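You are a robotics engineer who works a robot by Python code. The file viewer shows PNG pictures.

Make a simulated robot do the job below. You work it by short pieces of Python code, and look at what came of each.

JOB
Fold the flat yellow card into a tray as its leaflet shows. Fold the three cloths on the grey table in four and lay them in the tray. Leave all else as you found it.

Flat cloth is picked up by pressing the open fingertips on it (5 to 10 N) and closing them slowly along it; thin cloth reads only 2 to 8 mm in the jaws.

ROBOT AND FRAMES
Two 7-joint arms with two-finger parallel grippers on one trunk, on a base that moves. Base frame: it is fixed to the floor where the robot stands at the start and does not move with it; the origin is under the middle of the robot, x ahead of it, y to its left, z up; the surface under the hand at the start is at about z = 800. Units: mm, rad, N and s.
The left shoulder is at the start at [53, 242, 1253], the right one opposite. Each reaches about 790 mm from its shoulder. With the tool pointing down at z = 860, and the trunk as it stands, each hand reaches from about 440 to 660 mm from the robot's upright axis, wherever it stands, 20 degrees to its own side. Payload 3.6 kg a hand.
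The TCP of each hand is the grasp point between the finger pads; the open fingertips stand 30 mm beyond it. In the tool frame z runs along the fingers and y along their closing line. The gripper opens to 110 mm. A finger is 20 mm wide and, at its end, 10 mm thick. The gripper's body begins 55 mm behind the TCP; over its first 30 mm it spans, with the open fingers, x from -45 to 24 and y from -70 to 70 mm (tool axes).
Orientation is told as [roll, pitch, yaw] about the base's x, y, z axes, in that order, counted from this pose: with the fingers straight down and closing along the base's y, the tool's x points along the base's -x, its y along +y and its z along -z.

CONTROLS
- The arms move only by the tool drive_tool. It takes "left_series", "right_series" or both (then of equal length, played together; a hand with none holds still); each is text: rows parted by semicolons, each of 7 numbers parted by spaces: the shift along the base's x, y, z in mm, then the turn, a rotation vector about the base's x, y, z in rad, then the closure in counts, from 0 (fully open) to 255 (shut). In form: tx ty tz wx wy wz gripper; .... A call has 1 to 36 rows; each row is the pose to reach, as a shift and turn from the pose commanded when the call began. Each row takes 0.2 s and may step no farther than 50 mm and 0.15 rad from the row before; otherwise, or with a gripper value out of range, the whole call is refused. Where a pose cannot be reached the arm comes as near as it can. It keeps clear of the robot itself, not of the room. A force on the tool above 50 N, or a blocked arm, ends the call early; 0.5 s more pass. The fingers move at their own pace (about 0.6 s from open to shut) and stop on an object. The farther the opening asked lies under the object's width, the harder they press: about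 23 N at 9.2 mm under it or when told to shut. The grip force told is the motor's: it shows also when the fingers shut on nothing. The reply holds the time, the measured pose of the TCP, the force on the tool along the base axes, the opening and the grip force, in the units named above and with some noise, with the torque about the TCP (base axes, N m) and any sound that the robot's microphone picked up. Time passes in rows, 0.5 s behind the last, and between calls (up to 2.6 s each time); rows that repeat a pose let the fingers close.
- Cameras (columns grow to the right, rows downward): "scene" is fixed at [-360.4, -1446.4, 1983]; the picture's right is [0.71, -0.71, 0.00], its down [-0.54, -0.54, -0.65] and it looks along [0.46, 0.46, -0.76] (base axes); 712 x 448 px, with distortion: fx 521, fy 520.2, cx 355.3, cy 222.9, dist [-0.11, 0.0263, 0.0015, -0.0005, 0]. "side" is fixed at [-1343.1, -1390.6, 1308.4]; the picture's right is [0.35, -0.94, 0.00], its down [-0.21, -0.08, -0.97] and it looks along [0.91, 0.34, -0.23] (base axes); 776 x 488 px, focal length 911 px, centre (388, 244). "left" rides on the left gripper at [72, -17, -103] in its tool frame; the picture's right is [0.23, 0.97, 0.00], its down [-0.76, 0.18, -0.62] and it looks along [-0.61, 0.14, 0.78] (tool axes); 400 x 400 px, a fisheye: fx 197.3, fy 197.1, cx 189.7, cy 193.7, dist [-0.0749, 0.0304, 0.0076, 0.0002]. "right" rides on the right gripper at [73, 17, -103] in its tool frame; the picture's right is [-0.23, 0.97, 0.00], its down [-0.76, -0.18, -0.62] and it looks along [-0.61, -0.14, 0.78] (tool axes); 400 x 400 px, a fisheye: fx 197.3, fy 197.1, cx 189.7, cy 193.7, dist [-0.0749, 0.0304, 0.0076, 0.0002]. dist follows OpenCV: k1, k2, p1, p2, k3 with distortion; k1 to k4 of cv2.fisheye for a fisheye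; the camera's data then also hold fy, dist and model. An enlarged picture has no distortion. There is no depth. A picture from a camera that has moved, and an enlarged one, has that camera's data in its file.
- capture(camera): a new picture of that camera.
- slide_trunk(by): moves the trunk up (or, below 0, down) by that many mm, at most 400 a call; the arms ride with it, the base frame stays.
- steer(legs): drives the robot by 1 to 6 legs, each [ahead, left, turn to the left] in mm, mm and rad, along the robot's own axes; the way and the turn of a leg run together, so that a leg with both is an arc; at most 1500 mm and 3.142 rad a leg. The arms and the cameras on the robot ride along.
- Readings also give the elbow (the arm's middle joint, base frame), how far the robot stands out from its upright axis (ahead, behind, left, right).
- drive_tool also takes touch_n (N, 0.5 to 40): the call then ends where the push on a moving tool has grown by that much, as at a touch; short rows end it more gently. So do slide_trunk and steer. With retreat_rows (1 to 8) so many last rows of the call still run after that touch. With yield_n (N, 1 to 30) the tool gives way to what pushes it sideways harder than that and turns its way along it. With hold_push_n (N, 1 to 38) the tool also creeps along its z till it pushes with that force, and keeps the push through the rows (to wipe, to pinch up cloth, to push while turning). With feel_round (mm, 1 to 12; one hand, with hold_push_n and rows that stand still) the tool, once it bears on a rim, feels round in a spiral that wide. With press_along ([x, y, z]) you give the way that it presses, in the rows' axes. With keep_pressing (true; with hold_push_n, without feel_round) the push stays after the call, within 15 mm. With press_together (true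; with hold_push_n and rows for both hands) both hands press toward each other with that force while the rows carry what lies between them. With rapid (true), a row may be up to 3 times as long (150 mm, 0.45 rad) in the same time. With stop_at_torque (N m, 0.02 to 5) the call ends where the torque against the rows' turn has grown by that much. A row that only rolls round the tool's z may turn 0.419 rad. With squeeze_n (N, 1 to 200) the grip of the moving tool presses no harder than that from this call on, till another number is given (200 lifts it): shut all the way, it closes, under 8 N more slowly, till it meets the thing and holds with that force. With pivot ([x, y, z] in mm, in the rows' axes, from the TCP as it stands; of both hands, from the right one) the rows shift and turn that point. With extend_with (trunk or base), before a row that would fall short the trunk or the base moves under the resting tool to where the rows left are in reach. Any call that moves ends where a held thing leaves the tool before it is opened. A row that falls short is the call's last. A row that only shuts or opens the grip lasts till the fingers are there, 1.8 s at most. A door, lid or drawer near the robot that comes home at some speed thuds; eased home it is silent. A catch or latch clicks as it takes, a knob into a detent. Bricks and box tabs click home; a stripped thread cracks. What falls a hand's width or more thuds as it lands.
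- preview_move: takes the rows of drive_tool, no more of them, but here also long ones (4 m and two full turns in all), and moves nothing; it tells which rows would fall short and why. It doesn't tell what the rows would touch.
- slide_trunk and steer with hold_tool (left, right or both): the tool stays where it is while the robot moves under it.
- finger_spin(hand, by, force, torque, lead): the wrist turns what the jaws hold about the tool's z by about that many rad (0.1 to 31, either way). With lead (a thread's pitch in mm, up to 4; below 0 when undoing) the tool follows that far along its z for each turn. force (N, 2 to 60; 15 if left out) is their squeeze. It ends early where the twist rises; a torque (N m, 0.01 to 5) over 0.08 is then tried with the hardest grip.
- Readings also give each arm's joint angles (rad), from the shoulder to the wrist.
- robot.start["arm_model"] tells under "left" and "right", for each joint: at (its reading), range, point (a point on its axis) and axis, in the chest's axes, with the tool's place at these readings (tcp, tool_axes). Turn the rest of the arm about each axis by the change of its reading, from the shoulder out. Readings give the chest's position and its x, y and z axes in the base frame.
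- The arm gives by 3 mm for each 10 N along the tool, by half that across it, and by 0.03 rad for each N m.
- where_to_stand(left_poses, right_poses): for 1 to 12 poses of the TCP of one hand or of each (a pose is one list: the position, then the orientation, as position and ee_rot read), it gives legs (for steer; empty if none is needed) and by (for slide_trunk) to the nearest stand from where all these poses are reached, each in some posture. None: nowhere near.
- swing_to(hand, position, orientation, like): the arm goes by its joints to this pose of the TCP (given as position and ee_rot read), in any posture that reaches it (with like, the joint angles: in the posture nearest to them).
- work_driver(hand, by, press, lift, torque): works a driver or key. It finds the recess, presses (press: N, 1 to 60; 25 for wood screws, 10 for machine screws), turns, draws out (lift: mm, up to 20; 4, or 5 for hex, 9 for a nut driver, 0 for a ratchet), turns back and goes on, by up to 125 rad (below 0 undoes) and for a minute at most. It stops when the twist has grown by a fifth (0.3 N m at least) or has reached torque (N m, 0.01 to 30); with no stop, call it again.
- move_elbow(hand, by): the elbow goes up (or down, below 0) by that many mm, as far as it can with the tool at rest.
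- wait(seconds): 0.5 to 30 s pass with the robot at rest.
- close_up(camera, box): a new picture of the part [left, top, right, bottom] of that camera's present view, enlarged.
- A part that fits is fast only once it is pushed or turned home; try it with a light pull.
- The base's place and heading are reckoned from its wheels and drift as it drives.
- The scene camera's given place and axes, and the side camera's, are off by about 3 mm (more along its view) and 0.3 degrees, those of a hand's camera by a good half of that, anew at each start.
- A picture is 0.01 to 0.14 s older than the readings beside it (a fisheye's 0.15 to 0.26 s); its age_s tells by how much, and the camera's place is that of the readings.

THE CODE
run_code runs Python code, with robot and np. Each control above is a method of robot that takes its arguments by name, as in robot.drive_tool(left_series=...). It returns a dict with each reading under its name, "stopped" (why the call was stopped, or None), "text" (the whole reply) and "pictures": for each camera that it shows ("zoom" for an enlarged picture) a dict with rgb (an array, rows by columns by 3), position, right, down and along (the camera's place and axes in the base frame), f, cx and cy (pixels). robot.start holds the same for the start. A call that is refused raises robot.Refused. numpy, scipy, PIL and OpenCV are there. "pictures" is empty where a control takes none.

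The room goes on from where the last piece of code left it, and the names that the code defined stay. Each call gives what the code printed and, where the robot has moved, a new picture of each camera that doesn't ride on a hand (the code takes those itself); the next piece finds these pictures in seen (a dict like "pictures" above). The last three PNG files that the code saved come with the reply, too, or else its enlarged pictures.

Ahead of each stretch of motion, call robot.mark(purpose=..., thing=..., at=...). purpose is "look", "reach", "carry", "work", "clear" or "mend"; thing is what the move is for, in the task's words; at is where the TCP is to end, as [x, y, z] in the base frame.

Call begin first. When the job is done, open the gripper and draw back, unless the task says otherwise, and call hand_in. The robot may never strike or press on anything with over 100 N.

Request:
begin()

```text
The code runs in /workdir/runs/start0.
clock: 0.0
left_position: [345.3, -62.0, 1039.4]
left_ee_rot: [-0.005, -0.007, 0.002]
left_contact_force: [0.0, 0.0, 0.0]
left_wrist_torque: [0.0, 0.0, 0.0]
left_opening: 110.1
left_grasp_force: 0.1
left_joint angles: [1.773, 0.033, -1.745, 1.796, -2.004, 1.646, -1.885]
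left_elbow: [365.1, 222.9, 1282.0]
right_position: [373.2, -428.0, 953.0]
right_ee_rot: [0.004, 0.002, 0.008]
right_contact_force: [0.0, 0.0, 0.0]
right_wrist_torque: [0.0, 0.0, 0.0]
right_opening: 110.1
right_grasp_force: 0.0
right_joint angles: [0.712, 1.389, -0.878, 1.946, 1.847, -1.67, 1.016]
right_elbow: [113.8, -544.9, 1201.0]
trunk travel left (down, up): [-368.0, 395.0]
robot x, y, heading: [2.2, 1.5, 0.005]
stands out: [430.0, 270.0, 300.0, 610.0]
chest position: [34.0, -0.4, 1255.0]
chest axes: [[0.9956, 0.0, -0.0935], [0.0, 1.0, 0.0002], [0.0935, -0.0002, 0.9956]]
at 0 s; pictures: scene, side
```

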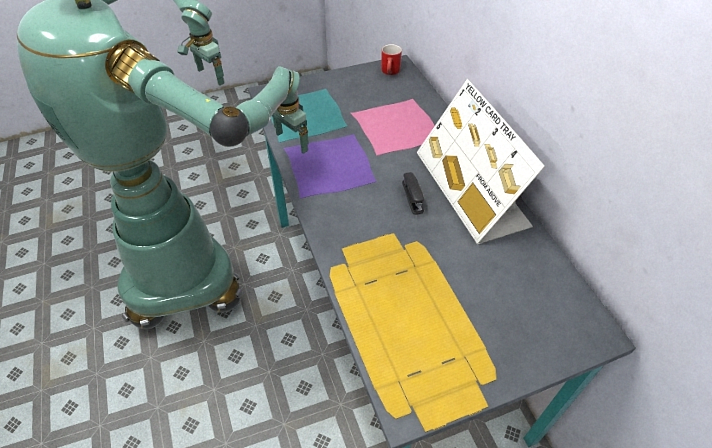

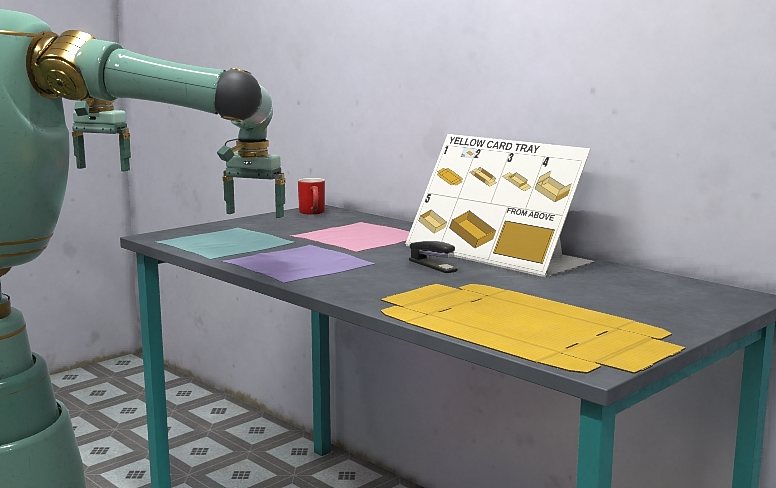

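```python
import cv2, json
from PIL import Image
print(robot.start.keys())
def save(p,name):
    Image.fromarray(p['rgb'] if isinstance(p,dict) else p).save(name)
r=robot.close_up(camera='side',box=[400,125,600,285]); save(r['pictures']['zoom'],'a.png')
print({k:(v if k!='rgb' else v.shape) for k,v in r['pictures']['zoom'].items()})
r=robot.close_up(camera='scene',box=[410,70,555,250]); save(r['pictures']['zoom'],'b.png')
r=robot.close_up(camera='scene',box=[310,225,520,440]); save(r['pictures']['zoom'],'c.png')
print({k:(v if k!='rgb' else v.shape) for k,v in r['pictures']['zoom'].items()})
print(robot.start['arm_model'])
```

```text
dict_keys(['stopped', 'text', 'clock', 'left_position', 'left_ee_rot', 'left_contact_force', 'left_wrist_torque', 'left_opening', 'left_grasp_force', 'left_joint angles', 'left_elbow', 'right_position', 'right_ee_rot', 'right_contact_force', 'right_wrist_torque', 'right_opening', 'right_grasp_force', 'right_joint angles', 'right_elbow', 'trunk travel left (down, up)', 'robot x, y, heading', 'stands out', 'chest position', 'chest axes', 'pictures', 'arm_model'])
{'position': array([-1343.1, -1390.6,  1308.4]), 'right': array([ 0.353 , -0.9356,  0.    ]), 'down': array([-0.2111, -0.0796, -0.9742]), 'along': array([ 0.9115,  0.3439, -0.2256]), 'f': 2777.4, 'cx': 46.4, 'cy': 363.0, 'age_s': 0.04, 'rgb': (488, 776, 3)}
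{'position': array([ -360.4, -1446.4,  1983. ]), 'right': array([ 0.7091, -0.7051,  0.    ]), 'down': array([-0.5351, -0.5382, -0.6512]), 'along': array([ 0.4591,  0.4618, -0.7589]), 'f': 1055.8, 'cx': 230.7, 'cy': -4.3, 'age_s': 0.031, 'rgb': (449, 712, 3)}
{'left': {'at': [1.77291, 0.03264, -1.74533, 1.79664, -2.00416, 1.64637, -1.88461], 'range': [[-1.15192, 2.96706], [-0.40143, 2.56563], [-2.56563, 2.56563], [0.03491, 2.51327], [-2.86234, 2.86234], [-2.86234, 2.86234], [-3.00197, 3.00197]], 'point': [[19.4, 174.0, 0.2], [19.5, 242.0, 0.2], [111.1, 245.1, 19.0], [326.9, 223.5, 58.1], [340.9, 128.9, 43.9], [310.6, -60.4, 3.9], [316.1, -60.7, -50.8]], 'axis': [[0.0, -1.0, 0.0002], [-0.2011, 0.0002, 0.9796], [-0.9791, -0.0326, -0.201], [0.1925, 0.1734, -0.9659], [0.1546, 0.9666, 0.2044], [0.7689, 0.2721, 0.5785], [-0.1002, 0.0059, 0.995]], 'slides': [False, False, False, False, False, False, False], 'tcp': [329.6, -61.5, -185.2], 'tool_axes': [[-0.995, -0.0023, -0.1002], [-0.0017, 1.0, -0.0061], [0.1002, -0.0059, -0.995]]}, 'right': {'at': [0.71262, 1.38981, -0.87842, 1.94674, 1.84691, -1.66993, 1.01561], 'range': [[-1.15192, 2.96706], [-0.40143, 2.56563], [-2.56563, 2.56563], [0.03491, 2.51327], [-2.86234, 2.86234], [-2.86234, 2.86234], [-3.00197, 3.00197]], 'point': [[19.4, -173.4, 0.3], [19.4, -241.4, 0.3], [30.5, -333.5, -12.4], [84.7, -544.3, -46.7], [178.2, -524.3, -60.7], [347.9, -428.4, -79.2], [353.0, -428.2, -133.9]], 'axis': [[0.0, -1.0, 0.0002], [-0.7564, -0.0001, -0.6541], [0.1177, -0.9837, -0.1359], [0.1714, -0.1147, 0.9785], [0.8666, 0.49, -0.0944], [0.7834, -0.4477, -0.431], [0.0926, 0.0035, -0.9957]], 'slides': [False, False, False, False, False, False, False], 'tcp': [365.5, -427.7, -268.4], 'tool_axes': [[-0.9957, -0.0095, -0.0926], [-0.0098, 1.0, 0.0026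], [0.0926, 0.0035, -0.9957]]}}
at 0 s; pictures: a.png, b.png, c.png
```

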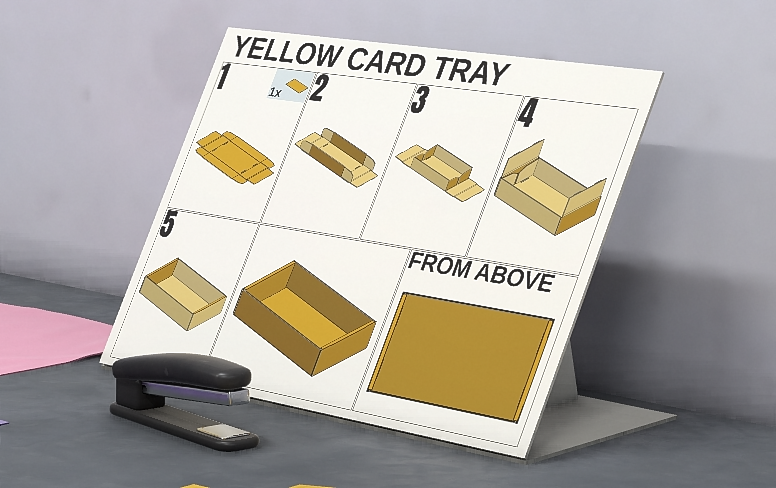

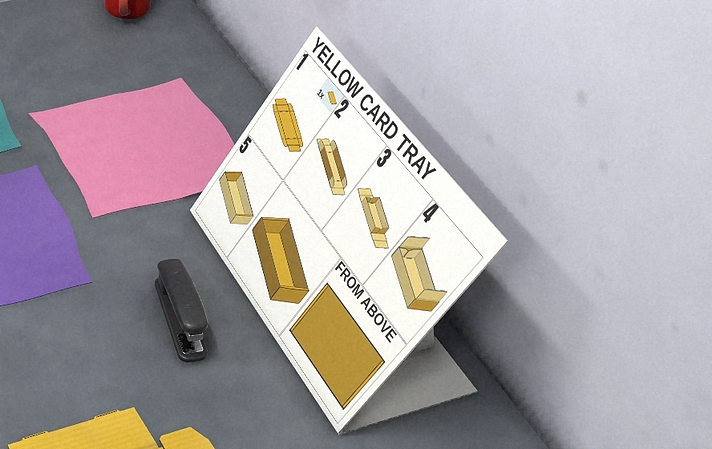

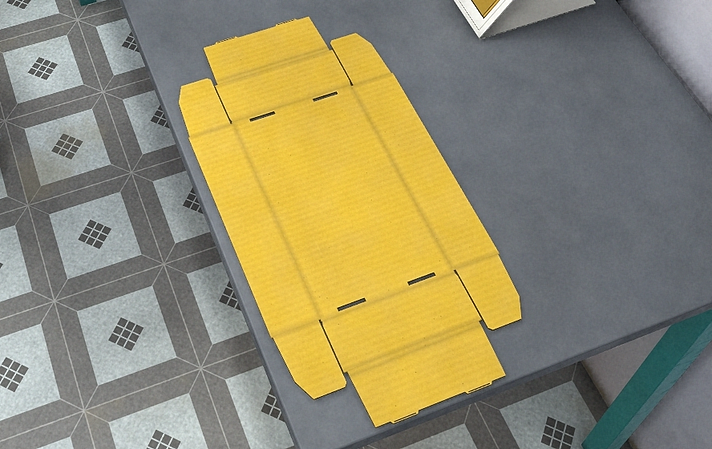

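```python
r=robot.close_up(camera='side',box=[430,140,510,200]); save(r['pictures']['zoom'],'a.png')
r=robot.close_up(camera='side',box=[495,155,585,215]); save(r['pictures']['zoom'],'b.png')
r=robot.close_up(camera='side',box=[410,195,560,270]); save(r['pictures']['zoom'],'c.png')
```

```text
at 0 s; pictures: a.png, b.png, c.png
```

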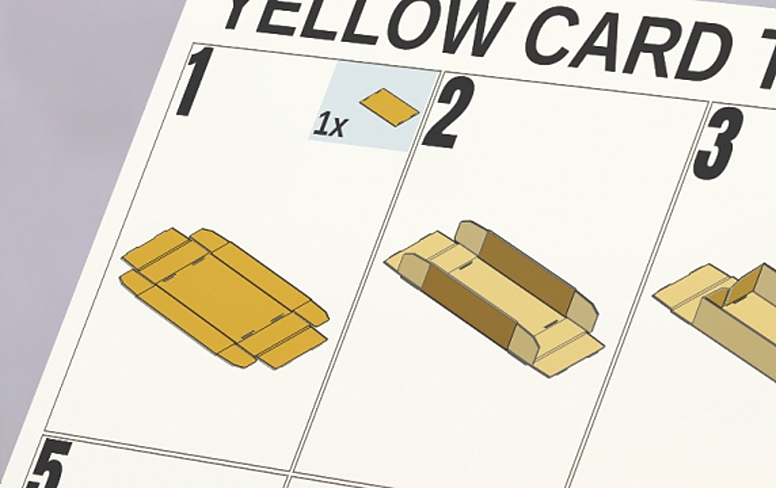

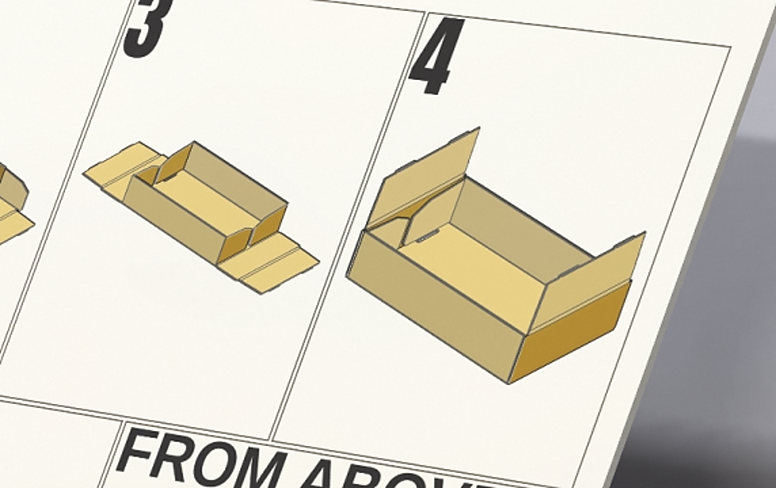

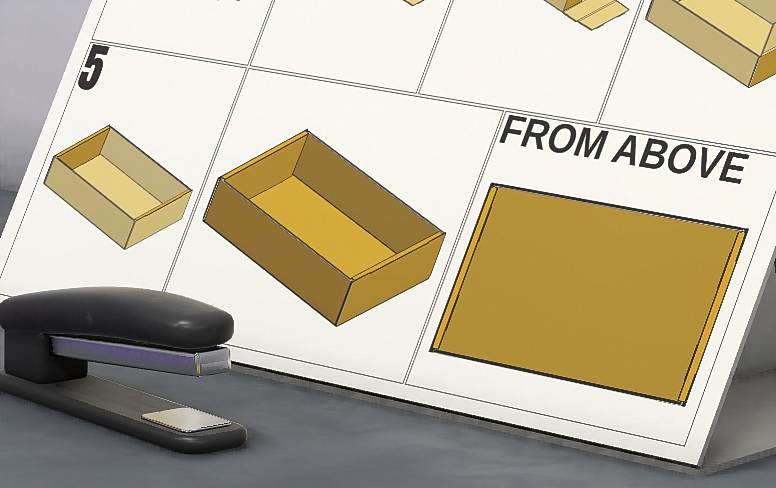

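```python
Z={}
r=robot.close_up(camera='scene',box=[320,225,450,305]); Z['c1']=r['pictures']['zoom']; save(Z['c1'],'a.png')
r=robot.close_up(camera='scene',box=[365,340,510,440]); Z['c2']=r['pictures']['zoom']; save(Z['c2'],'b.png')
r=robot.close_up(camera='side',box=[370,260,700,400]); Z['c3']=r['pictures']['zoom']; save(Z['c3'],'c.png')
```

```text
at 0 s; pictures: a.png, b.png, c.png
```

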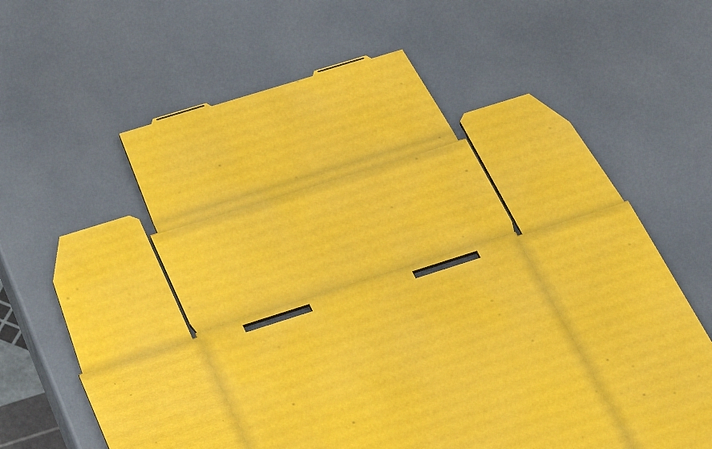

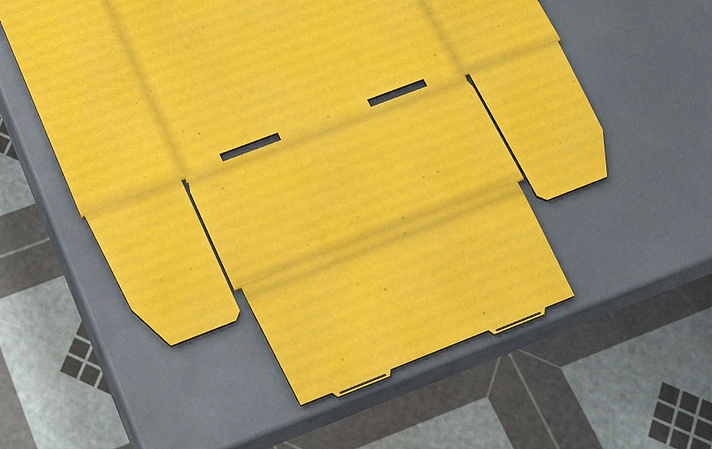

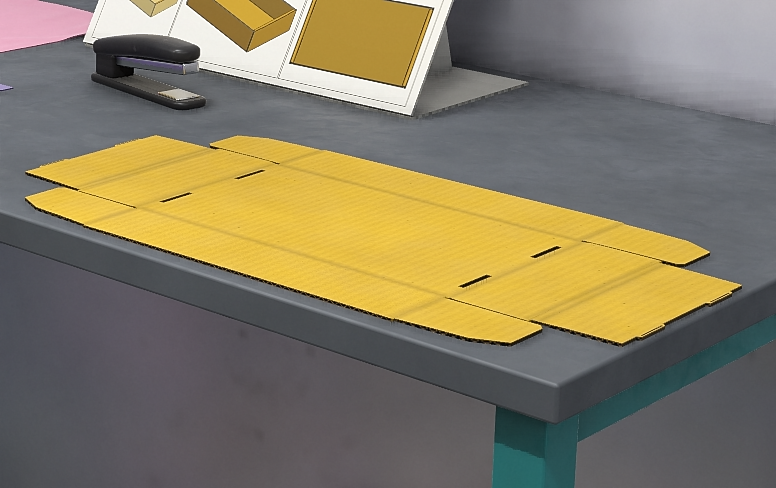

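```python
def ray(p,u,v):
    if 'dist' in p and p.get('dist') is not None:
        K=np.array([[p['f'],0,p['cx']],[0,p.get('fy',p['f']),p['cy']],[0,0,1.]])
        pt=np.array([[[u,v]]],float)
        if 'fish' in str(p.get('model','')):
            x,y=cv2.fisheye.undistortPoints(pt,K,np.array(p['dist'],float))[0,0]
        else:
            x,y=cv2.undistortPoints(pt,K,np.array(p['dist'],float))[0,0]
    else:
        x=(u-p['cx'])/p['f']; y=(v-p['cy'])/p.get('fy',p['f'])
    d=np.array(p['along'])+x*np.array(p['right'])+y*np.array(p['down'])
    return np.array(p['position'],float),d/np.linalg.norm(d)
def onz(p,u,v,z):
    o,d=ray(p,u,v); return o+d*(z-o[2])/d[2]
def proj(p,P):
    P=np.atleast_2d(np.array(P,float))-np.array(p['position'])
    c=np.stack([P@np.array(p['right']),P@np.array(p['down']),P@np.array(p['along'])],1)
    fx=p['f'];fy=p.get('fy',fx)
    if p.get('dist') is not None:
        D=np.array(p['dist'],float)
        if 'fish' in str(p.get('model','')):
            r=np.hypot(c[:,0],c[:,1]); th=np.arctan2(r,c[:,2])
            td=th*(1+D[0]*th**2+D[1]*th**4+D[2]*th**6+D[3]*th**8)
            x=c[:,0]/np.maximum(r,1e-9)*td; y=c[:,1]/np.maximum(r,1e-9)*td
        else:
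            a=c[:,0]/c[:,2]; b=c[:,1]/c[:,2]; r2=a*a+b*b
            k=1+D[0]*r2+D[1]*r2**2+D[4]*r2**3
            x=a*k+2*D[2]*a*b+D[3]*(r2+2*a*a); y=b*k+D[2]*(r2+2*b*b)+2*D[3]*a*b
    else:
        x=c[:,0]/c[:,2]; y=c[:,1]/c[:,2]
    return np.stack([fx*x+p['cx'],fy*y+p['cy']],1)
def tri(*obs):
    A=np.zeros((3,3));b=np.zeros(3);L=[]
    for p,u,v in obs:
        o,d=ray(p,u,v); M=np.eye(3)-np.outer(d,d); A+=M;b+=M@o;L.append((M,o))
    X=np.linalg.solve(A,b)
    return X,[round(float(np.linalg.norm(M@(X-o))),1) for M,o in L]
np.set_printoptions(precision=1,suppress=True)
for k,v in robot.start['pictures'].items(): print(k,{a:(b if a!='rgb' else b.shape) for a,b in v.items()})
c1,c2,c3=Z['c1'],Z['c2'],Z['c3']
for a,b in [((c1,120,133),(c3,25,171)),((c1,403,50),(c3,156,136)),((c1,277,318),(c3,176,197)),((c1,446,264),(c3,250,174)),
 ((c2,250,147),(c3,475,281)),((c2,397,93),(c3,545,252)),((c2,302,404),(c3,622,342)),((c2,574,295),(c3,742,286)),((c2,171,345),(c3,513,342)),((c2,607,176),(c3,710,253))]:
    print(tri(a,b))
```

```text
scene {'position': array([ -360.4, -1446.4,  1983. ]), 'right': array([ 0.7, -0.7,  0. ]), 'down': array([-0.5, -0.5, -0.7]), 'along': array([ 0.5,  0.5, -0.8]), 'f': 521.0, 'cx': 355.3, 'cy': 222.9, 'fy': 520.2, 'dist': array([-0.1,  0. ,  0. , -0. ,  0. ]), 'model': 'radial', 'age_s': 0.031, 'rgb': (448, 712, 3)}
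right {'position': array([ 301.1, -412.4, 1056.1]), 'right': array([0.2, 1. , 0. ]), 'down': array([ 0.8, -0.2,  0.6]), 'along': array([ 0.6, -0.1, -0.8]), 'f': 197.3, 'cx': 189.7, 'cy': 193.7, 'fy': 197.1, 'dist': array([-0.1,  0. ,  0. ,  0. ]), 'model': 'fisheye', 'age_s': 0.211, 'rgb': (400, 400, 3)}
left {'position': array([ 272. ,  -78.8, 1143. ]), 'right': array([-0.2,  1. , -0. ]), 'down': array([0.8, 0.2, 0.6]), 'along': array([ 0.6,  0.1, -0.8]), 'f': 197.3, 'cx': 189.7, 'cy': 193.7, 'fy': 197.1, 'dist': array([-0.1,  0. ,  0. ,  0. ]), 'model': 'fisheye', 'age_s': 0.18, 'rgb': (400, 400, 3)}
side {'position': array([-1343.1, -1390.6,  1308.4]), 'right': array([ 0.4, -0.9,  0. ]), 'down': array([-0.2, -0.1, -1. ]), 'along': array([ 0.9,  0.3, -0.2]), 'f': 910.6, 'cx': 388.0, 'cy': 244.0, 'age_s': 0.04, 'rgb': (488, 776, 3)}
(array([ 259.8, -769.4,  799.9]), [1.0, 1.0])
(array([ 408.5, -836.1,  798.3]), [1.7, 1.7])
(array([ 234.5, -909. ,  799.8]), [1.1, 1.1])
(array([ 319.1, -946.8,  799.5]), [1.4, 1.4])
(array([  118. , -1167.8,   799.1]), [0.5, 0.5])
(array([  202.5, -1205.4,   798.5]), [0.3, 0.3])
(array([   30.2, -1279. ,   799.5]), [0.1, 0.1])
(array([  178.7, -1345.8,   797.5]), [0.7, 0.7])
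(array([    4.3, -1211.4,   799.9]), [0.8, 0.8])
(array([  247.1, -1319.4,   797.3]), [0.8, 0.8])
at 0 s; pictures: none, as the robot has not moved
```

```python
np.set_printoptions(precision=2,suppress=True)
# table frame: a = along card toward the cloths (robot's left), b = away from the front edge
def ortho(p,O,ea,eb,ar,br,z,s=1.0,grid=None):
    # picture: up = +b, left = +a
    A=np.arange(ar[1],ar[0],-1/s); B=np.arange(br[1],br[0],-1/s)
    AA,BB=np.meshgrid(A,B)
    P=np.array([O[0],O[1],z])+AA[...,None]*ea+BB[...,None]*eb
    uv=proj(p,P.reshape(-1,3)).reshape(*AA.shape,2).astype(np.float32)
    im=cv2.remap(p['rgb'],uv[...,0],uv[...,1],cv2.INTER_CUBIC).copy()
    if grid:
        ov=im.copy()
        for a in np.arange(np.ceil(ar[0]/grid)*grid,ar[1],grid):
            x=int(round((ar[1]-a)*s)); cv2.line(ov,(x,0),(x,im.shape[0]),(255,255,255),1); cv2.putText(im,str(int(a)),(x+2,12),0,0.38,(255,0,0),1);cv2.putText(ov,str(int(a)),(x+2,12),0,0.38,(255,0,0),1)
        for b in np.arange(np.ceil(br[0]/grid)*grid,br[1],grid):
            y=int(round((br[1]-b)*s)); cv2.line(ov,(0,y),(im.shape[1],y),(255,255,255),1); cv2.putText(im,str(int(b)),(2,y-2),0,0.38,(255,0,0),1);cv2.putText(ov,str(int(b)),(2,y-2),0,0.38,(255,0,0),1)
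        im=cv2.addWeighted(im,0.7,ov,0.3,0)
    return im
S=[onz(c1,277,318,799),onz(c1,446,264,799),onz(c2,250,147,799),onz(c2,397,93,799)]
O=np.mean(S,0); ea=(S[0]+S[1]-S[2]-S[3]); ea/=np.linalg.norm(ea); eb=np.array([ea[1],-ea[0],0])
print(O,ea,eb,np.degrees(np.arctan2(eb[1],eb[0])))
def ab(P):
    P=np.array(P,float); return np.array([(P-O)@ea,(P-O)@eb,P[2]])
def W(a,b,z): 
    P=O+a*ea+b*eb; P=P.copy(); P[2]=z; return P
sc=robot.start['pictures']['scene']
save(ortho(sc,O,ea,eb,(-450,1350),(-600,650),797,0.7,100),'a.png')
zc=robot.close_up(camera='scene',box=[310,225,520,440])['pictures']['zoom']
save(ortho(zc,O,ea,eb,(-350,350),(-220,220),799,2,50),'b.png')
for n,(p,u,v) in dict(tipL1=(c1,120,133),tipL2=(c1,403,50),tabL1a=(c1,153,119),tabL1b=(c1,206,103),tabL2a=(c1,316,69),tabL2b=(c1,367,55),stepL1=(c1,151,235),stepL1i=(c1,158,233),stepL2=(c1,466,139),stepL2i=(c1,458,140),cornL1=(c1,194,337),cornL2=(c1,520,234),wallL1=(c1,80,375),wallL2=(c1,628,201),earL1a=(c1,54,282),earL1b=(c1,59,237),earL1c=(c1,131,216),earL1d=(c1,139,219),earL2a=(c1,571,122),earL2b=(c1,529,94),earL2c=(c1,465,113),slot1=(c1,243,324),slot1b=(c1,246,331),slot1c=(c1,312,311),slot1d=(c1,309,304),
   tipR1=(c2,302,404),tipR2=(c2,574,295),stepR1=(c2,234,291),stepR1i=(c2,243,288),stepR2=(c2,525,180),cornR1=(c2,184,180),cornR2=(c2,467,75),wallR1=(c2,81,217),wallR2=(c2,560,40),earR1a=(c2,132,309),earR1b=(c2,171,345),earR1c=(c2,235,320),earR2a=(c2,603,130),earR2b=(c2,607,176),earR2c=(c2,546,199),slot3=(c2,220,154),slot3b=(c2,223,161),slot3c=(c2,281,140)).items():
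    print(n,ab(onz(p,u,v,799)))
print('robot',ab([0,0,0]))
```

```text
[  218.67 -1056.28   799.  ] [0.41 0.91 0.  ] [ 0.91 -0.41  0.  ] -24.22570779848443
tipL1 [280.31 -80.46 799.  ]
tipL2 [279.89  81.78 799.  ]
tabL1a [282.99 -60.95 799.  ]
tabL1b [283.21 -30.84 799.  ]
tabL2a [284.19  32.76 799.  ]
tabL2b [283.52  62.21 799.  ]
stepL1 [212.49 -87.82 799.  ]
stepL1i [212.41 -84.03 799.  ]
stepL2 [212.41  88.72 799.  ]
stepL2i [213.29  84.5  799.  ]
cornL1 [146.36 -89.17 799.  ]
cornL2 [146.52  89.38 799.  ]
wallL1 [ 145.21 -149.63  799.  ]
wallL2 [145.92 150.52 799.  ]
earL1a [ 202.34 -143.73  799.  ]
earL1b [ 227.89 -132.34  799.  ]
earL1c [227.41 -93.34 799.  ]
earL1d [224.16 -90.13 799.  ]
earL2a [203.23 145.38 799.  ]
earL2b [228.28 132.62 799.  ]
earL2c [228.51  95.37 799.  ]
slot1 [145.   -63.52 799.  ]
slot1b [140.57 -63.63 799.  ]
slot1c [140.09 -28.29 799.  ]
slot1d [144.54 -28.11 799.  ]
tipR1 [-280.37  -80.3   799.  ]
tipR2 [-280.14   81.52  799.  ]
stepR1 [-213.8   -88.69  799.  ]
stepR1i [-214.02  -83.47  799.  ]
stepR2 [-214.03   88.92  799.  ]
cornR1 [-147.21  -88.75  799.  ]
cornR2 [-146.79   89.01  799.  ]
wallR1 [-146.72 -150.38  799.  ]
wallR2 [-146.37  150.18  799.  ]
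earR1a [-203.43 -143.87  799.  ]
earR1b [-228.35 -131.98  799.  ]
earR1c [-228.22  -94.71  799.  ]
earR2a [-203.58  144.84  799.  ]
earR2b [-228.07  132.85  799.  ]
earR2c [-227.79   94.35  799.  ]
slot3 [-140.38  -63.7   799.  ]
slot3b [-144.73  -63.83  799.  ]
slot3c [-144.91  -28.1   799.  ]
robot [ 873.54 -632.84    0.  ]
at 0 s; pictures: a.png, b.png
```

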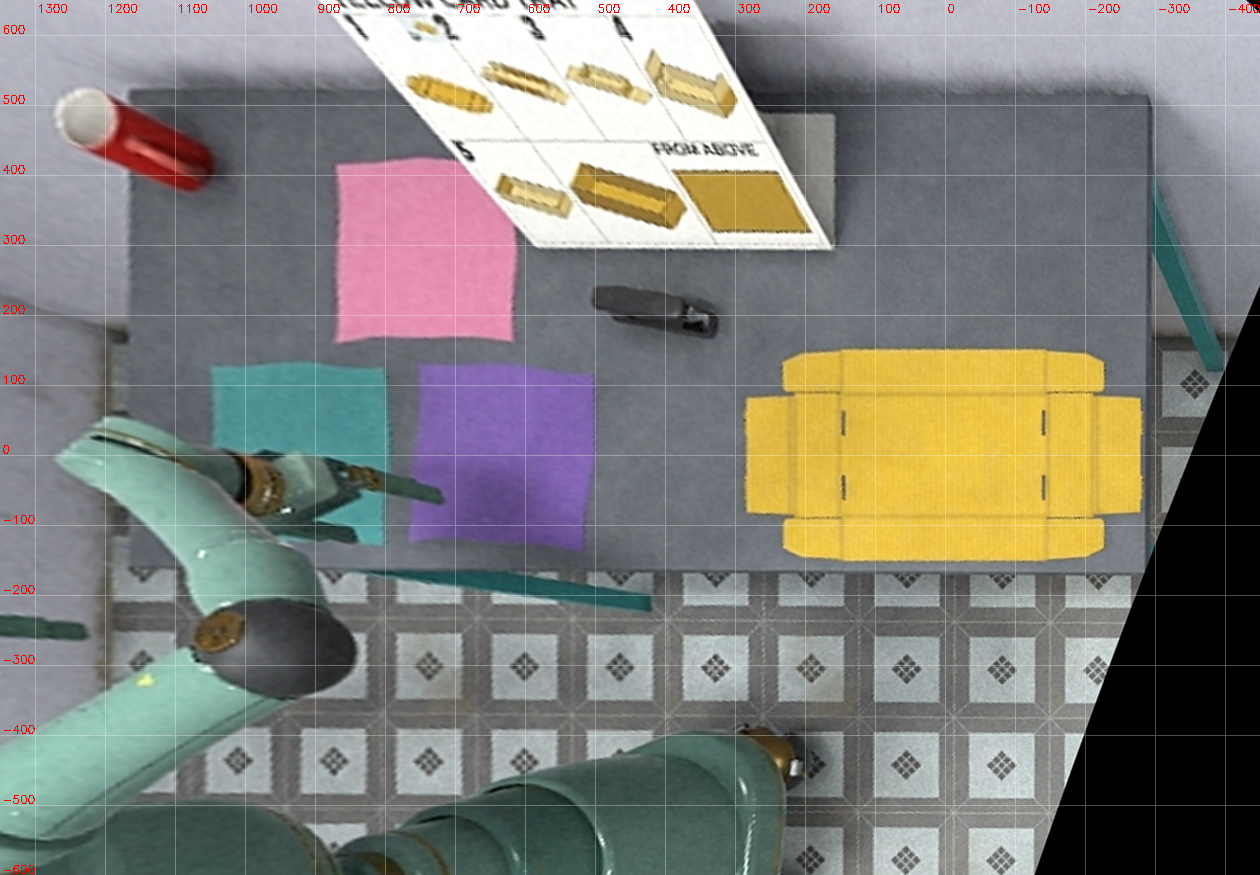

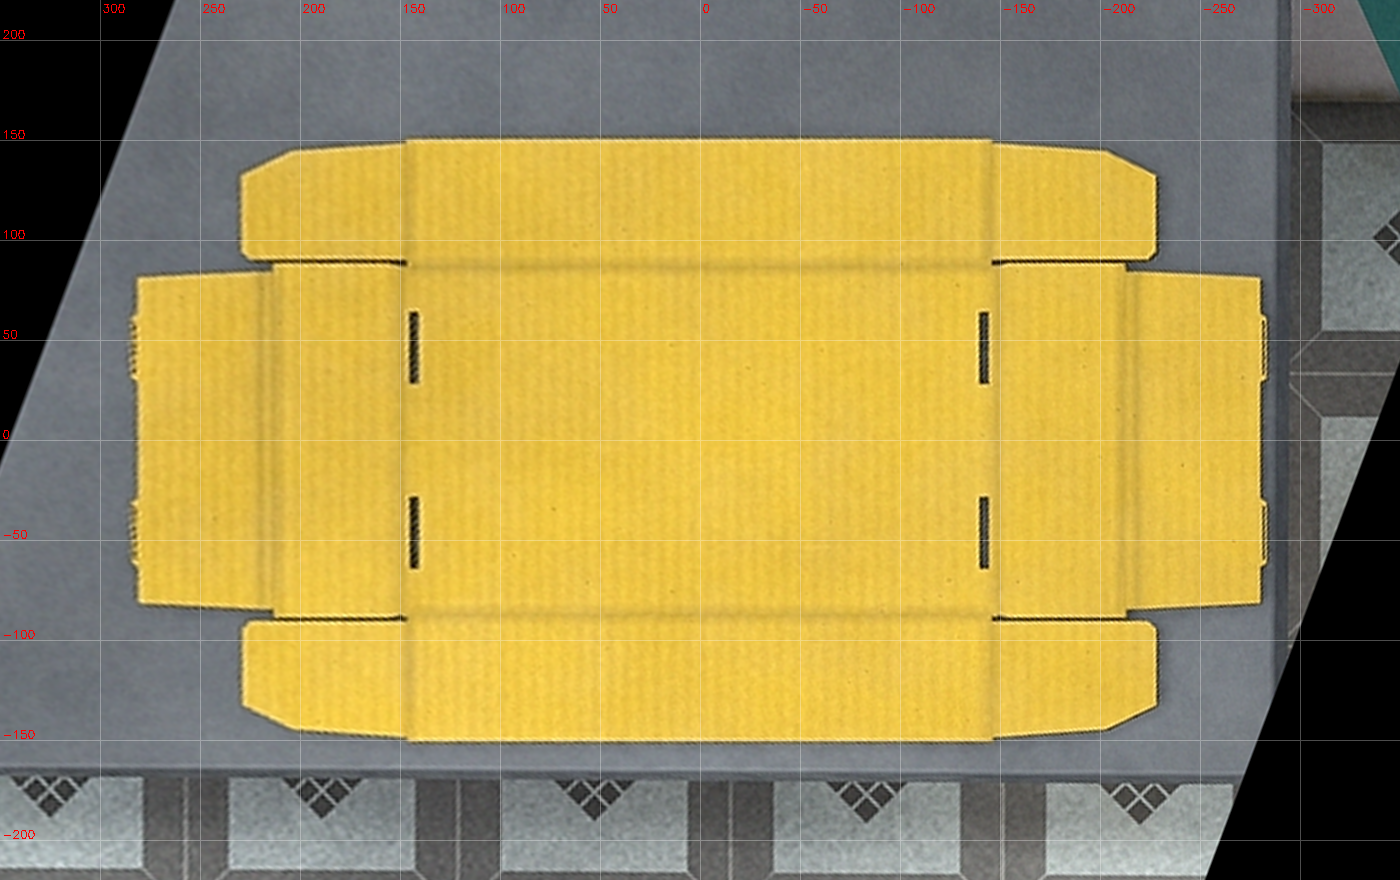

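```python
r=robot.close_up(camera='side',box=[190,125,320,225]); save(r['pictures']['zoom'],'a.png'); Z['g']=r['pictures']['zoom']
r=robot.close_up(camera='side',box=[560,315,690,390]); save(r['pictures']['zoom'],'b.png')
im=np.hstack([robot.start['pictures']['left']['rgb'],robot.start['pictures']['right']['rgb']])
save(cv2.resize(im,None,fx=1.7,fy=1.7,interpolation=cv2.INTER_CUBIC),'c.png')
```

```text
at 0 s; pictures: a.png, b.png, c.png
```

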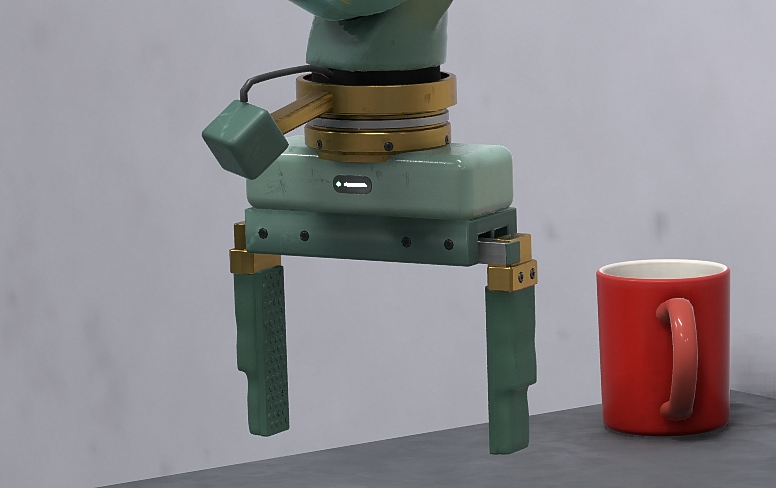

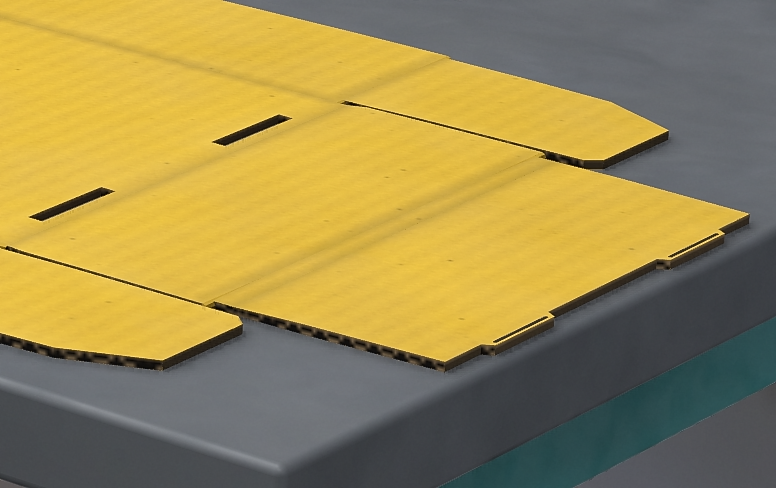

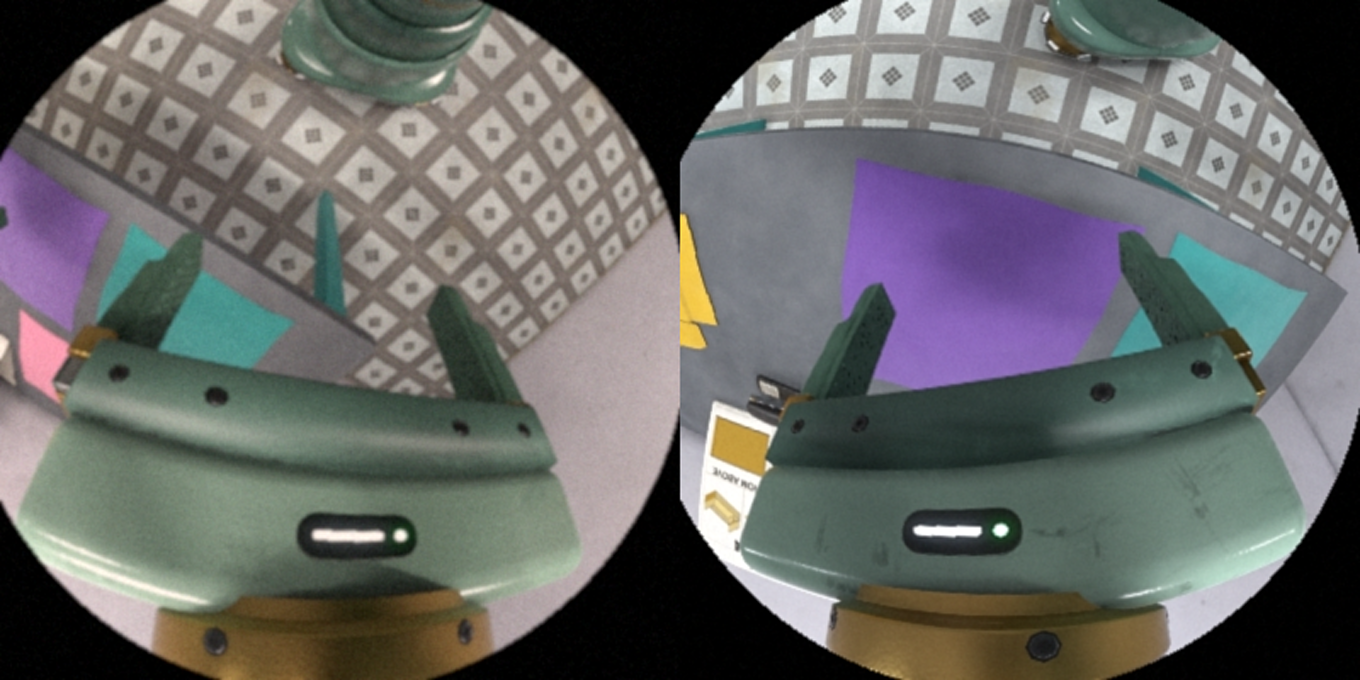

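```python
r=robot.close_up(camera='side',box=[215,170,295,222]); save(r['pictures']['zoom'],'a.png')
r=robot.close_up(camera='right',box=[60,110,330,260]); save(r['pictures']['zoom'],'b.png')
r=robot.close_up(camera='scene',box=[0,0,330,340]); save(r['pictures']['zoom'],'c.png')
print(robot.start['text'])
print([m for m in dir(robot) if not m.startswith('_')])
```

```text
clock: 0.0
left_position: [345.3, -62.0, 1039.4]
left_ee_rot: [-0.005, -0.007, 0.002]
left_contact_force: [0.0, 0.0, 0.0]
left_wrist_torque: [0.0, 0.0, 0.0]
left_opening: 110.1
left_grasp_force: 0.1
left_joint angles: [1.773, 0.033, -1.745, 1.796, -2.004, 1.646, -1.885]
left_elbow: [365.1, 222.9, 1282.0]
right_position: [373.2, -428.0, 953.0]
right_ee_rot: [0.004, 0.002, 0.008]
right_contact_force: [0.0, 0.0, 0.0]
right_wrist_torque: [0.0, 0.0, 0.0]
right_opening: 110.1
right_grasp_force: 0.0
right_joint angles: [0.712, 1.389, -0.878, 1.946, 1.847, -1.67, 1.016]
right_elbow: [113.8, -544.9, 1201.0]
trunk travel left (down, up): [-368.0, 395.0]
robot x, y, heading: [2.2, 1.5, 0.005]
stands out: [430.0, 270.0, 300.0, 610.0]
chest position: [34.0, -0.4, 1255.0]
chest axes: [[0.9956, 0.0, -0.0935], [0.0, 1.0, 0.0002], [0.0935, -0.0002, 0.9956]]
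['Refused', 'start']
at 0 s; pictures: a.png, b.png, c.png
```

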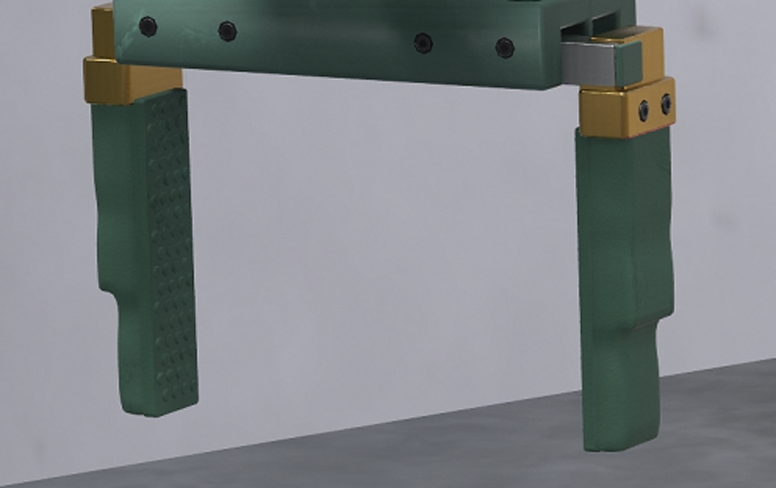

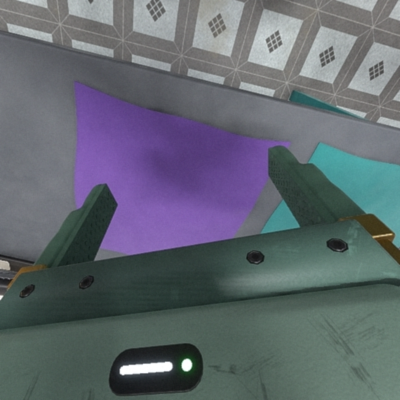

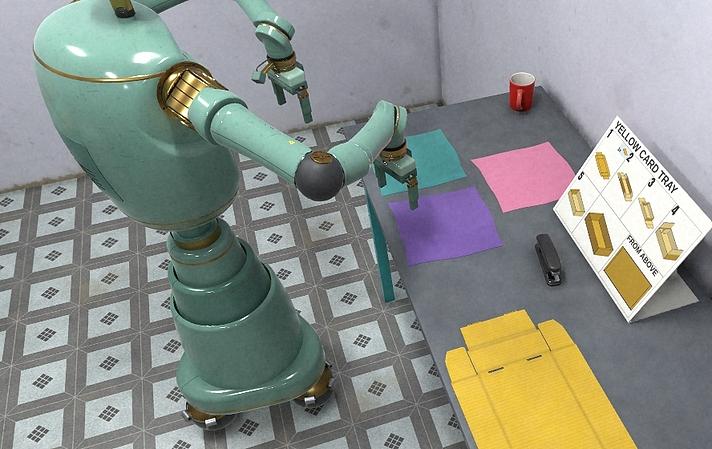

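```python
from scipy.spatial.transform import Rotation as Rot, Slerp
from scipy.optimize import least_squares
AM=robot.start['arm_model']
def fk_chest(h,q):
    m=AM[h]; R=np.eye(3); t=np.zeros(3); pts=[]
    for i in range(7):
        p=np.array(m['point'][i]); ax=np.array(m['axis'][i]); ax=ax/np.linalg.norm(ax)
        pts.append(R@p+t)
        Ri=Rot.from_rotvec(ax*(q[i]-m['at'][i])).as_matrix()
        t=R@(p-Ri@p)+t; R=R@Ri
    return R@np.array(m['tcp'])+t, R@np.array(m['tool_axes']).T, np.array(pts)
R0=np.diag([-1.,1,-1])
def Rtool(rpy): return Rot.from_euler('xyz',rpy).as_matrix()@R0
def rpy_of(R): return Rot.from_matrix(R@R0.T).as_euler('xyz')
st=robot.start
for h in ['left','right']:
    p,R,pts=fk_chest(h,st[h+'_joint angles']); C=np.array(st['chest axes']).T
    print(C@p+st['chest position'],rpy_of(C@R),st[h+'_position'],st[h+'_ee_rot']); print(pts@C.T+st['chest position'])
def ik(h,P,R,cp,C,q0,w=0.02):
    rg=np.array(AM[h]['range']); pl=C.T@(P-cp); Rl=C.T@R
    def f(q):
        p,Rq,_=fk_chest(h,q)
        return np.r_[(p-pl)/100,Rot.from_matrix(Rq@Rl.T).as_rotvec()*3,w*(q-q0)]
    s=least_squares(f,np.clip(q0,rg[:,0]+.051,rg[:,1]-.051),bounds=(rg[:,0]+.05,rg[:,1]-.05))
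    return s.x,np.linalg.norm(s.fun[:3])*100,np.linalg.norm(s.fun[3:6])/3
C=np.array(st['chest axes']).T
for D in [500,540]:
  for dz in [0,-80]:
    cp=np.array([32,0,1255.+dz]); print('D',D,'dz',dz)
    for h,a,b,z,yaw in [('right',-90,-95,826,90),('right',-90,95,826,90),('right',-90,95,826,-90),('right',-200,115,845,0),('right',-300,0,826,0),('right',-130,0,930,0),('left',70,0,828,-90),('left',70,0,828,0),('left',350,0,826,0)]:
        q,e,er=ik(h,np.array([D+b,a,z]),Rtool([0,0,np.radians(yaw)]),cp,C,np.array(st[h+'_joint angles']))
        print(h,a,b,z,yaw,q,round(e,1),round(er,3))
```

```text
[ 345.15  -61.93 1039.94] [-0.01 -0.01  0.  ] [345.3, -62.0, 1039.4] [-0.005, -0.007, 0.002]
[[  53.33  173.6  1253.42]
 [  53.43  241.6  1253.42]
 [ 146.39  244.73 1263.59]
 [ 364.9   223.2  1282.36]
 [ 377.6   128.61 1266.94]
 [ 343.88  -60.73 1229.99]
 [ 344.25  -61.06 1175.01]]
[ 372.86 -427.93  953.28] [0.   0.   0.01] [373.2, -428.0, 953.0] [0.004, 0.002, 0.008]
[[  53.34 -173.8  1253.45]
 [  53.34 -241.8  1253.44]
 [  63.24 -333.88 1239.67]
 [ 114.07 -544.63 1200.25]
 [ 205.85 -524.64 1177.56]
 [ 373.09 -428.77 1143.29]
 [ 373.04 -428.53 1088.36]]
D 500 dz 0
right -90 -95 826 90 [ 0.87  0.41 -1.3   1.64  1.44 -1.85  0.16] 0.0 0.0
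right -90 95 826 90 [ 1.22 -0.16 -1.22  0.21  1.47 -1.43 -0.79] 7.1 0.014
right -90 95 826 -90 [ 1.21 -0.16 -1.2   0.2   1.46 -1.43  2.35] 7.0 0.014
right -200 115 845 0 [ 1.25  0.03 -1.16  0.23  1.52 -1.48  0.61] 2.3 0.005
right -300 0 826 0 [ 0.88  0.68 -1.06  1.31  1.52 -1.67  1.03] 0.0 0.0
right -130 0 930 0 [ 1.14  0.44 -1.21  1.49  1.75 -2.    1.61] 0.0 0.0
left 70 0 828 -90 [ 1.71  0.08 -2.52  1.6  -2.13  0.67 -2.95] 48.1 0.263
left 70 0 828 0 [ 1.38  0.19 -1.93  1.15 -2.03  1.28 -2.45] 0.0 0.0
left 350 0 826 0 [ 1.39  0.79 -1.93  1.26 -1.92  1.15 -2.93] 0.0 0.0
D 500 dz -80
right -90 -95 826 90 [ 0.98  0.45 -1.25  1.82  1.69 -2.09  0.37] 0.0 0.0
right -90 95 826 90 [ 1.25  0.03 -1.16  0.67  1.57 -1.78 -0.44] 0.2 0.0
right -90 95 826 -90 [ 1.25  0.03 -1.16  0.67  1.56 -1.78  2.7 ] 0.1 0.0
right -200 115 845 0 [ 1.27  0.24 -1.1   0.73  1.62 -1.83  0.98] 0.1 0.0
right -300 0 826 0 [ 0.99  0.78 -1.05  1.5   1.71 -1.88  1.21] 0.0 0.0
right -130 0 930 0 [ 1.35  0.48 -1.29  1.57  2.01 -2.1   1.75] 0.0 0.0
left 70 0 828 -90 [ 1.93  0.08 -2.52  1.77 -2.01  0.67 -2.95] 51.4 0.27
left 70 0 828 0 [ 1.55  0.26 -1.91  1.35 -2.01  1.4  -2.43] 0.0 0.0
left 350 0 826 0 [ 1.58  0.88 -1.97  1.45 -1.93  1.31 -2.93] 0.0 0.0
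D 540 dz 0
right -90 -95 826 90 [ 0.92  0.36 -1.27  1.47  1.45 -1.81  0.03] 0.0 0.0
right -90 95 826 90 [ 1.24 -0.15 -1.22  0.2   1.46 -1.38 -0.82] 34.0 0.065
right -90 95 826 -90 [ 1.23 -0.15 -1.2   0.2   1.45 -1.39  2.32] 33.9 0.065
right -200 115 845 0 [ 1.27  0.02 -1.14  0.2   1.49 -1.43  0.58] 30.1 0.058
right -300 0 826 0 [ 0.97  0.57 -1.07  1.07  1.52 -1.64  0.9 ] 0.0 0.0
right -130 0 930 0 [ 1.17  0.35 -1.18  1.27  1.72 -1.98  1.46] 0.0 0.0
left 70 0 828 -90 [ 1.69  0.08 -2.52  1.52 -2.14  0.63 -2.95] 58.9 0.322
left 70 0 828 0 [ 1.34  0.09 -1.88  0.87 -1.98  1.31 -2.67] 0.1 0.0
left 350 0 826 0 [ 1.54  0.62 -2.26  1.1  -1.58  0.98 -2.95] 8.1 0.034
D 540 dz -80
right -90 -95 826 90 [ 1.02  0.4  -1.22  1.65  1.68 -2.06  0.24] 0.0 0.0
right -90 95 826 90 [ 1.36 -0.16 -1.16  0.2   1.54 -1.59 -0.75] 14.9 0.03
right -90 95 826 -90 [ 1.36 -0.16 -1.16  0.2   1.53 -1.59  2.39] 14.8 0.03
right -200 115 845 0 [ 1.39  0.02 -1.12  0.2   1.57 -1.63  0.65] 13.0 0.026
right -300 0 826 0 [ 1.06  0.66 -1.05  1.28  1.69 -1.87  1.09] 0.0 0.0
right -130 0 930 0 [ 1.35  0.4  -1.24  1.36  1.97 -2.1   1.61] 0.0 0.0
left 70 0 828 -90 [ 1.9   0.08 -2.52  1.69 -2.03  0.65 -2.95] 61.9 0.33
left 70 0 828 0 [ 1.52  0.18 -1.88  1.11 -1.96  1.43 -2.61] 0.0 0.0
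left 350 0 826 0 [ 1.76  0.69 -2.32  1.28 -1.58  1.09 -2.95] 5.6 0.025
at 0 s; pictures: none, as the robot has not moved
```

```python
sd=robot.start['pictures']['side']
def dist_axis(p,u,v):
    o,d=ray(p,u,v); t=-(o[:2]@d[:2])/(d[:2]@d[:2]); X=o+t*d; return X,np.hypot(*X[:2])
for u,v in [(167,120),(163,145),(150,165),(145,178),(175,185),(200,220),(235,280)]: print('scene',dist_axis(sc,u,v))
for u,v in [(72,150),(64,230),(45,258),(10,290),(25,330),(50,380),(80,450)]: print('side',dist_axis(sd,u,v))
HD=np.arctan2(eb[1],eb[0])
def pose(a,b,z,yaw): return list(W(a,b,z))+[0,0,HD+np.radians(yaw)]
r=robot.where_to_stand(left_poses=[pose(70,0,828,0),pose(300,0,826,0),pose(200,115,845,0)],right_poses=[pose(-90,95,826,90),pose(-90,-95,826,90),pose(-300,0,826,0),pose(-200,115,845,0)])
print(r['text'])
```

```text
scene (array([152.09, -56.06, 932.11]), np.float64(162.0957376246164))
scene (array([116.99, -39.7 , 835.96]), np.float64(123.54043097098473))
scene (array([ 57.12, -16.68, 767.97]), np.float64(59.50164312796808))
scene (array([ 26.36,  -7.08, 719.68]), np.float64(27.294873088211055))
scene (array([110.12, -36.76, 645.45]), np.float64(116.0962296647255))
scene (array([150.81, -55.42, 431.59]), np.float64(160.66930040987717))
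scene (array([205.07, -85.19, -14.13]), np.float64(222.0585430919085))
side (array([ 132.57, -158.82, 1080.83]), np.float64(206.87346347916417))
side (array([ 116.97, -136.14,  918.71]), np.float64(179.48394943281576))
side (array([  92.66, -103.35,  862.87]), np.float64(138.80886963788393))
side (array([ 46.91, -48.59, 801.98]), np.float64(67.53590207504831))
side (array([ 60.77, -64.32, 714.57]), np.float64(88.48397634727496))
side (array([ 85.8 , -94.59, 600.39]), np.float64(127.7059478513919))
side (array([ 114.53, -132.71,  435.04]), np.float64(175.29577543082644))
legs: [[0.0, -825.0, 0.0], [0.0, 0.0, -0.262]]
by: 0.0
at 0 s; pictures: scene, side
```

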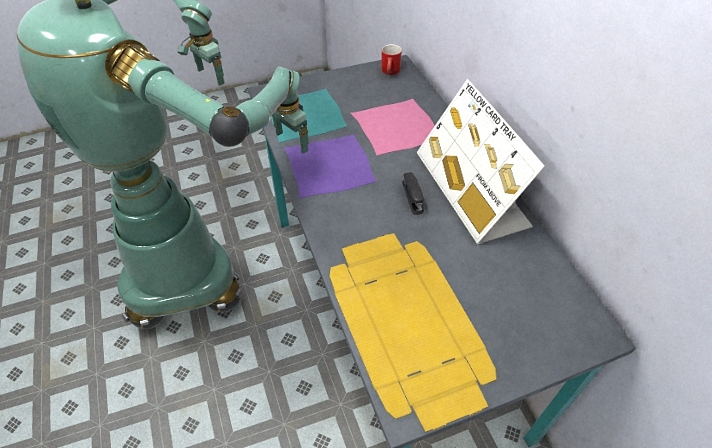

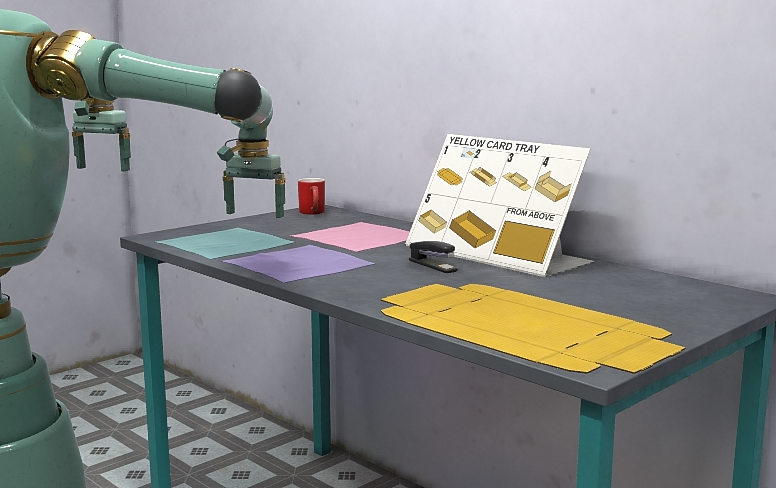

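```python
S0=robot.start
def leg_to(st,x,y,hd):
    x0,y0,h0=st['robot x, y, heading']; th=hd-h0
    d=np.array([[np.cos(h0),np.sin(h0)],[-np.sin(h0),np.cos(h0)]])@np.array([x-x0,y-y0])
    if abs(th)<1e-4: return [float(d[0]),float(d[1]),float(th)]
    V=np.array([[np.sin(th),-(1-np.cos(th))],[1-np.cos(th),np.sin(th)]])/th
    v=np.linalg.solve(V,d); return [float(v[0]),float(v[1]),float(th)]
T=W(0,-440,0); leg=leg_to(S0,T[0],T[1],HD); print(leg)
robot.mark(purpose='reach',thing='flat yellow card',at=[float(x) for x in W(70,0,830)])
st=robot.steer(legs=[leg]); print(st['text'])
print(ab(list(st['robot x, y, heading'][:2])+[0]),ab(st['left_position']),ab(st['right_position']))
```

```text
[1.1746765279802576, -903.3592856384358, -0.42781836470962026]
clock: 6.3
left_position: [109.8, -1063.8, 1039.6]
left_ee_rot: [-0.005, -0.005, -0.422]
left_contact_force: [-0.3, 0.0, 0.0]
left_wrist_torque: [-0.01, -0.05, 0.0]
left_opening: 110.1
left_grasp_force: 0.1
left_joint angles: [1.773, 0.031, -1.745, 1.794, -2.004, 1.648, -1.887]
left_elbow: [245.2, -811.0, 1281.9]
right_position: [-15.9, -1408.0, 952.7]
right_ee_rot: [0.005, 0.002, -0.415]
right_contact_force: [0.1, -0.1, 0.3]
right_wrist_torque: [0.01, 0.02, 0.01]
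right_opening: 110.1
right_grasp_force: 0.0
right_joint angles: [0.712, 1.391, -0.878, 1.948, 1.847, -1.67, 1.016]
right_elbow: [-300.1, -1406.9, 1201.1]
trunk travel left (down, up): [-368.0, 395.0]
robot x, y, heading: [-174.5, -863.2, -0.429]
stands out: [430.0, 280.0, 300.0, 610.0]
chest position: [-148.2, -878.8, 1254.9]
chest axes: [[0.9069, -0.4107, -0.0935], [0.4126, 0.9109, 0.0007], [0.0849, -0.0392, 0.9956]]
[  14.75 -437.77    0.  ] [ -51.53  -96.2  1039.6 ] [-416.99  -69.59  952.7 ]
at 6 s; pictures: scene, side
```

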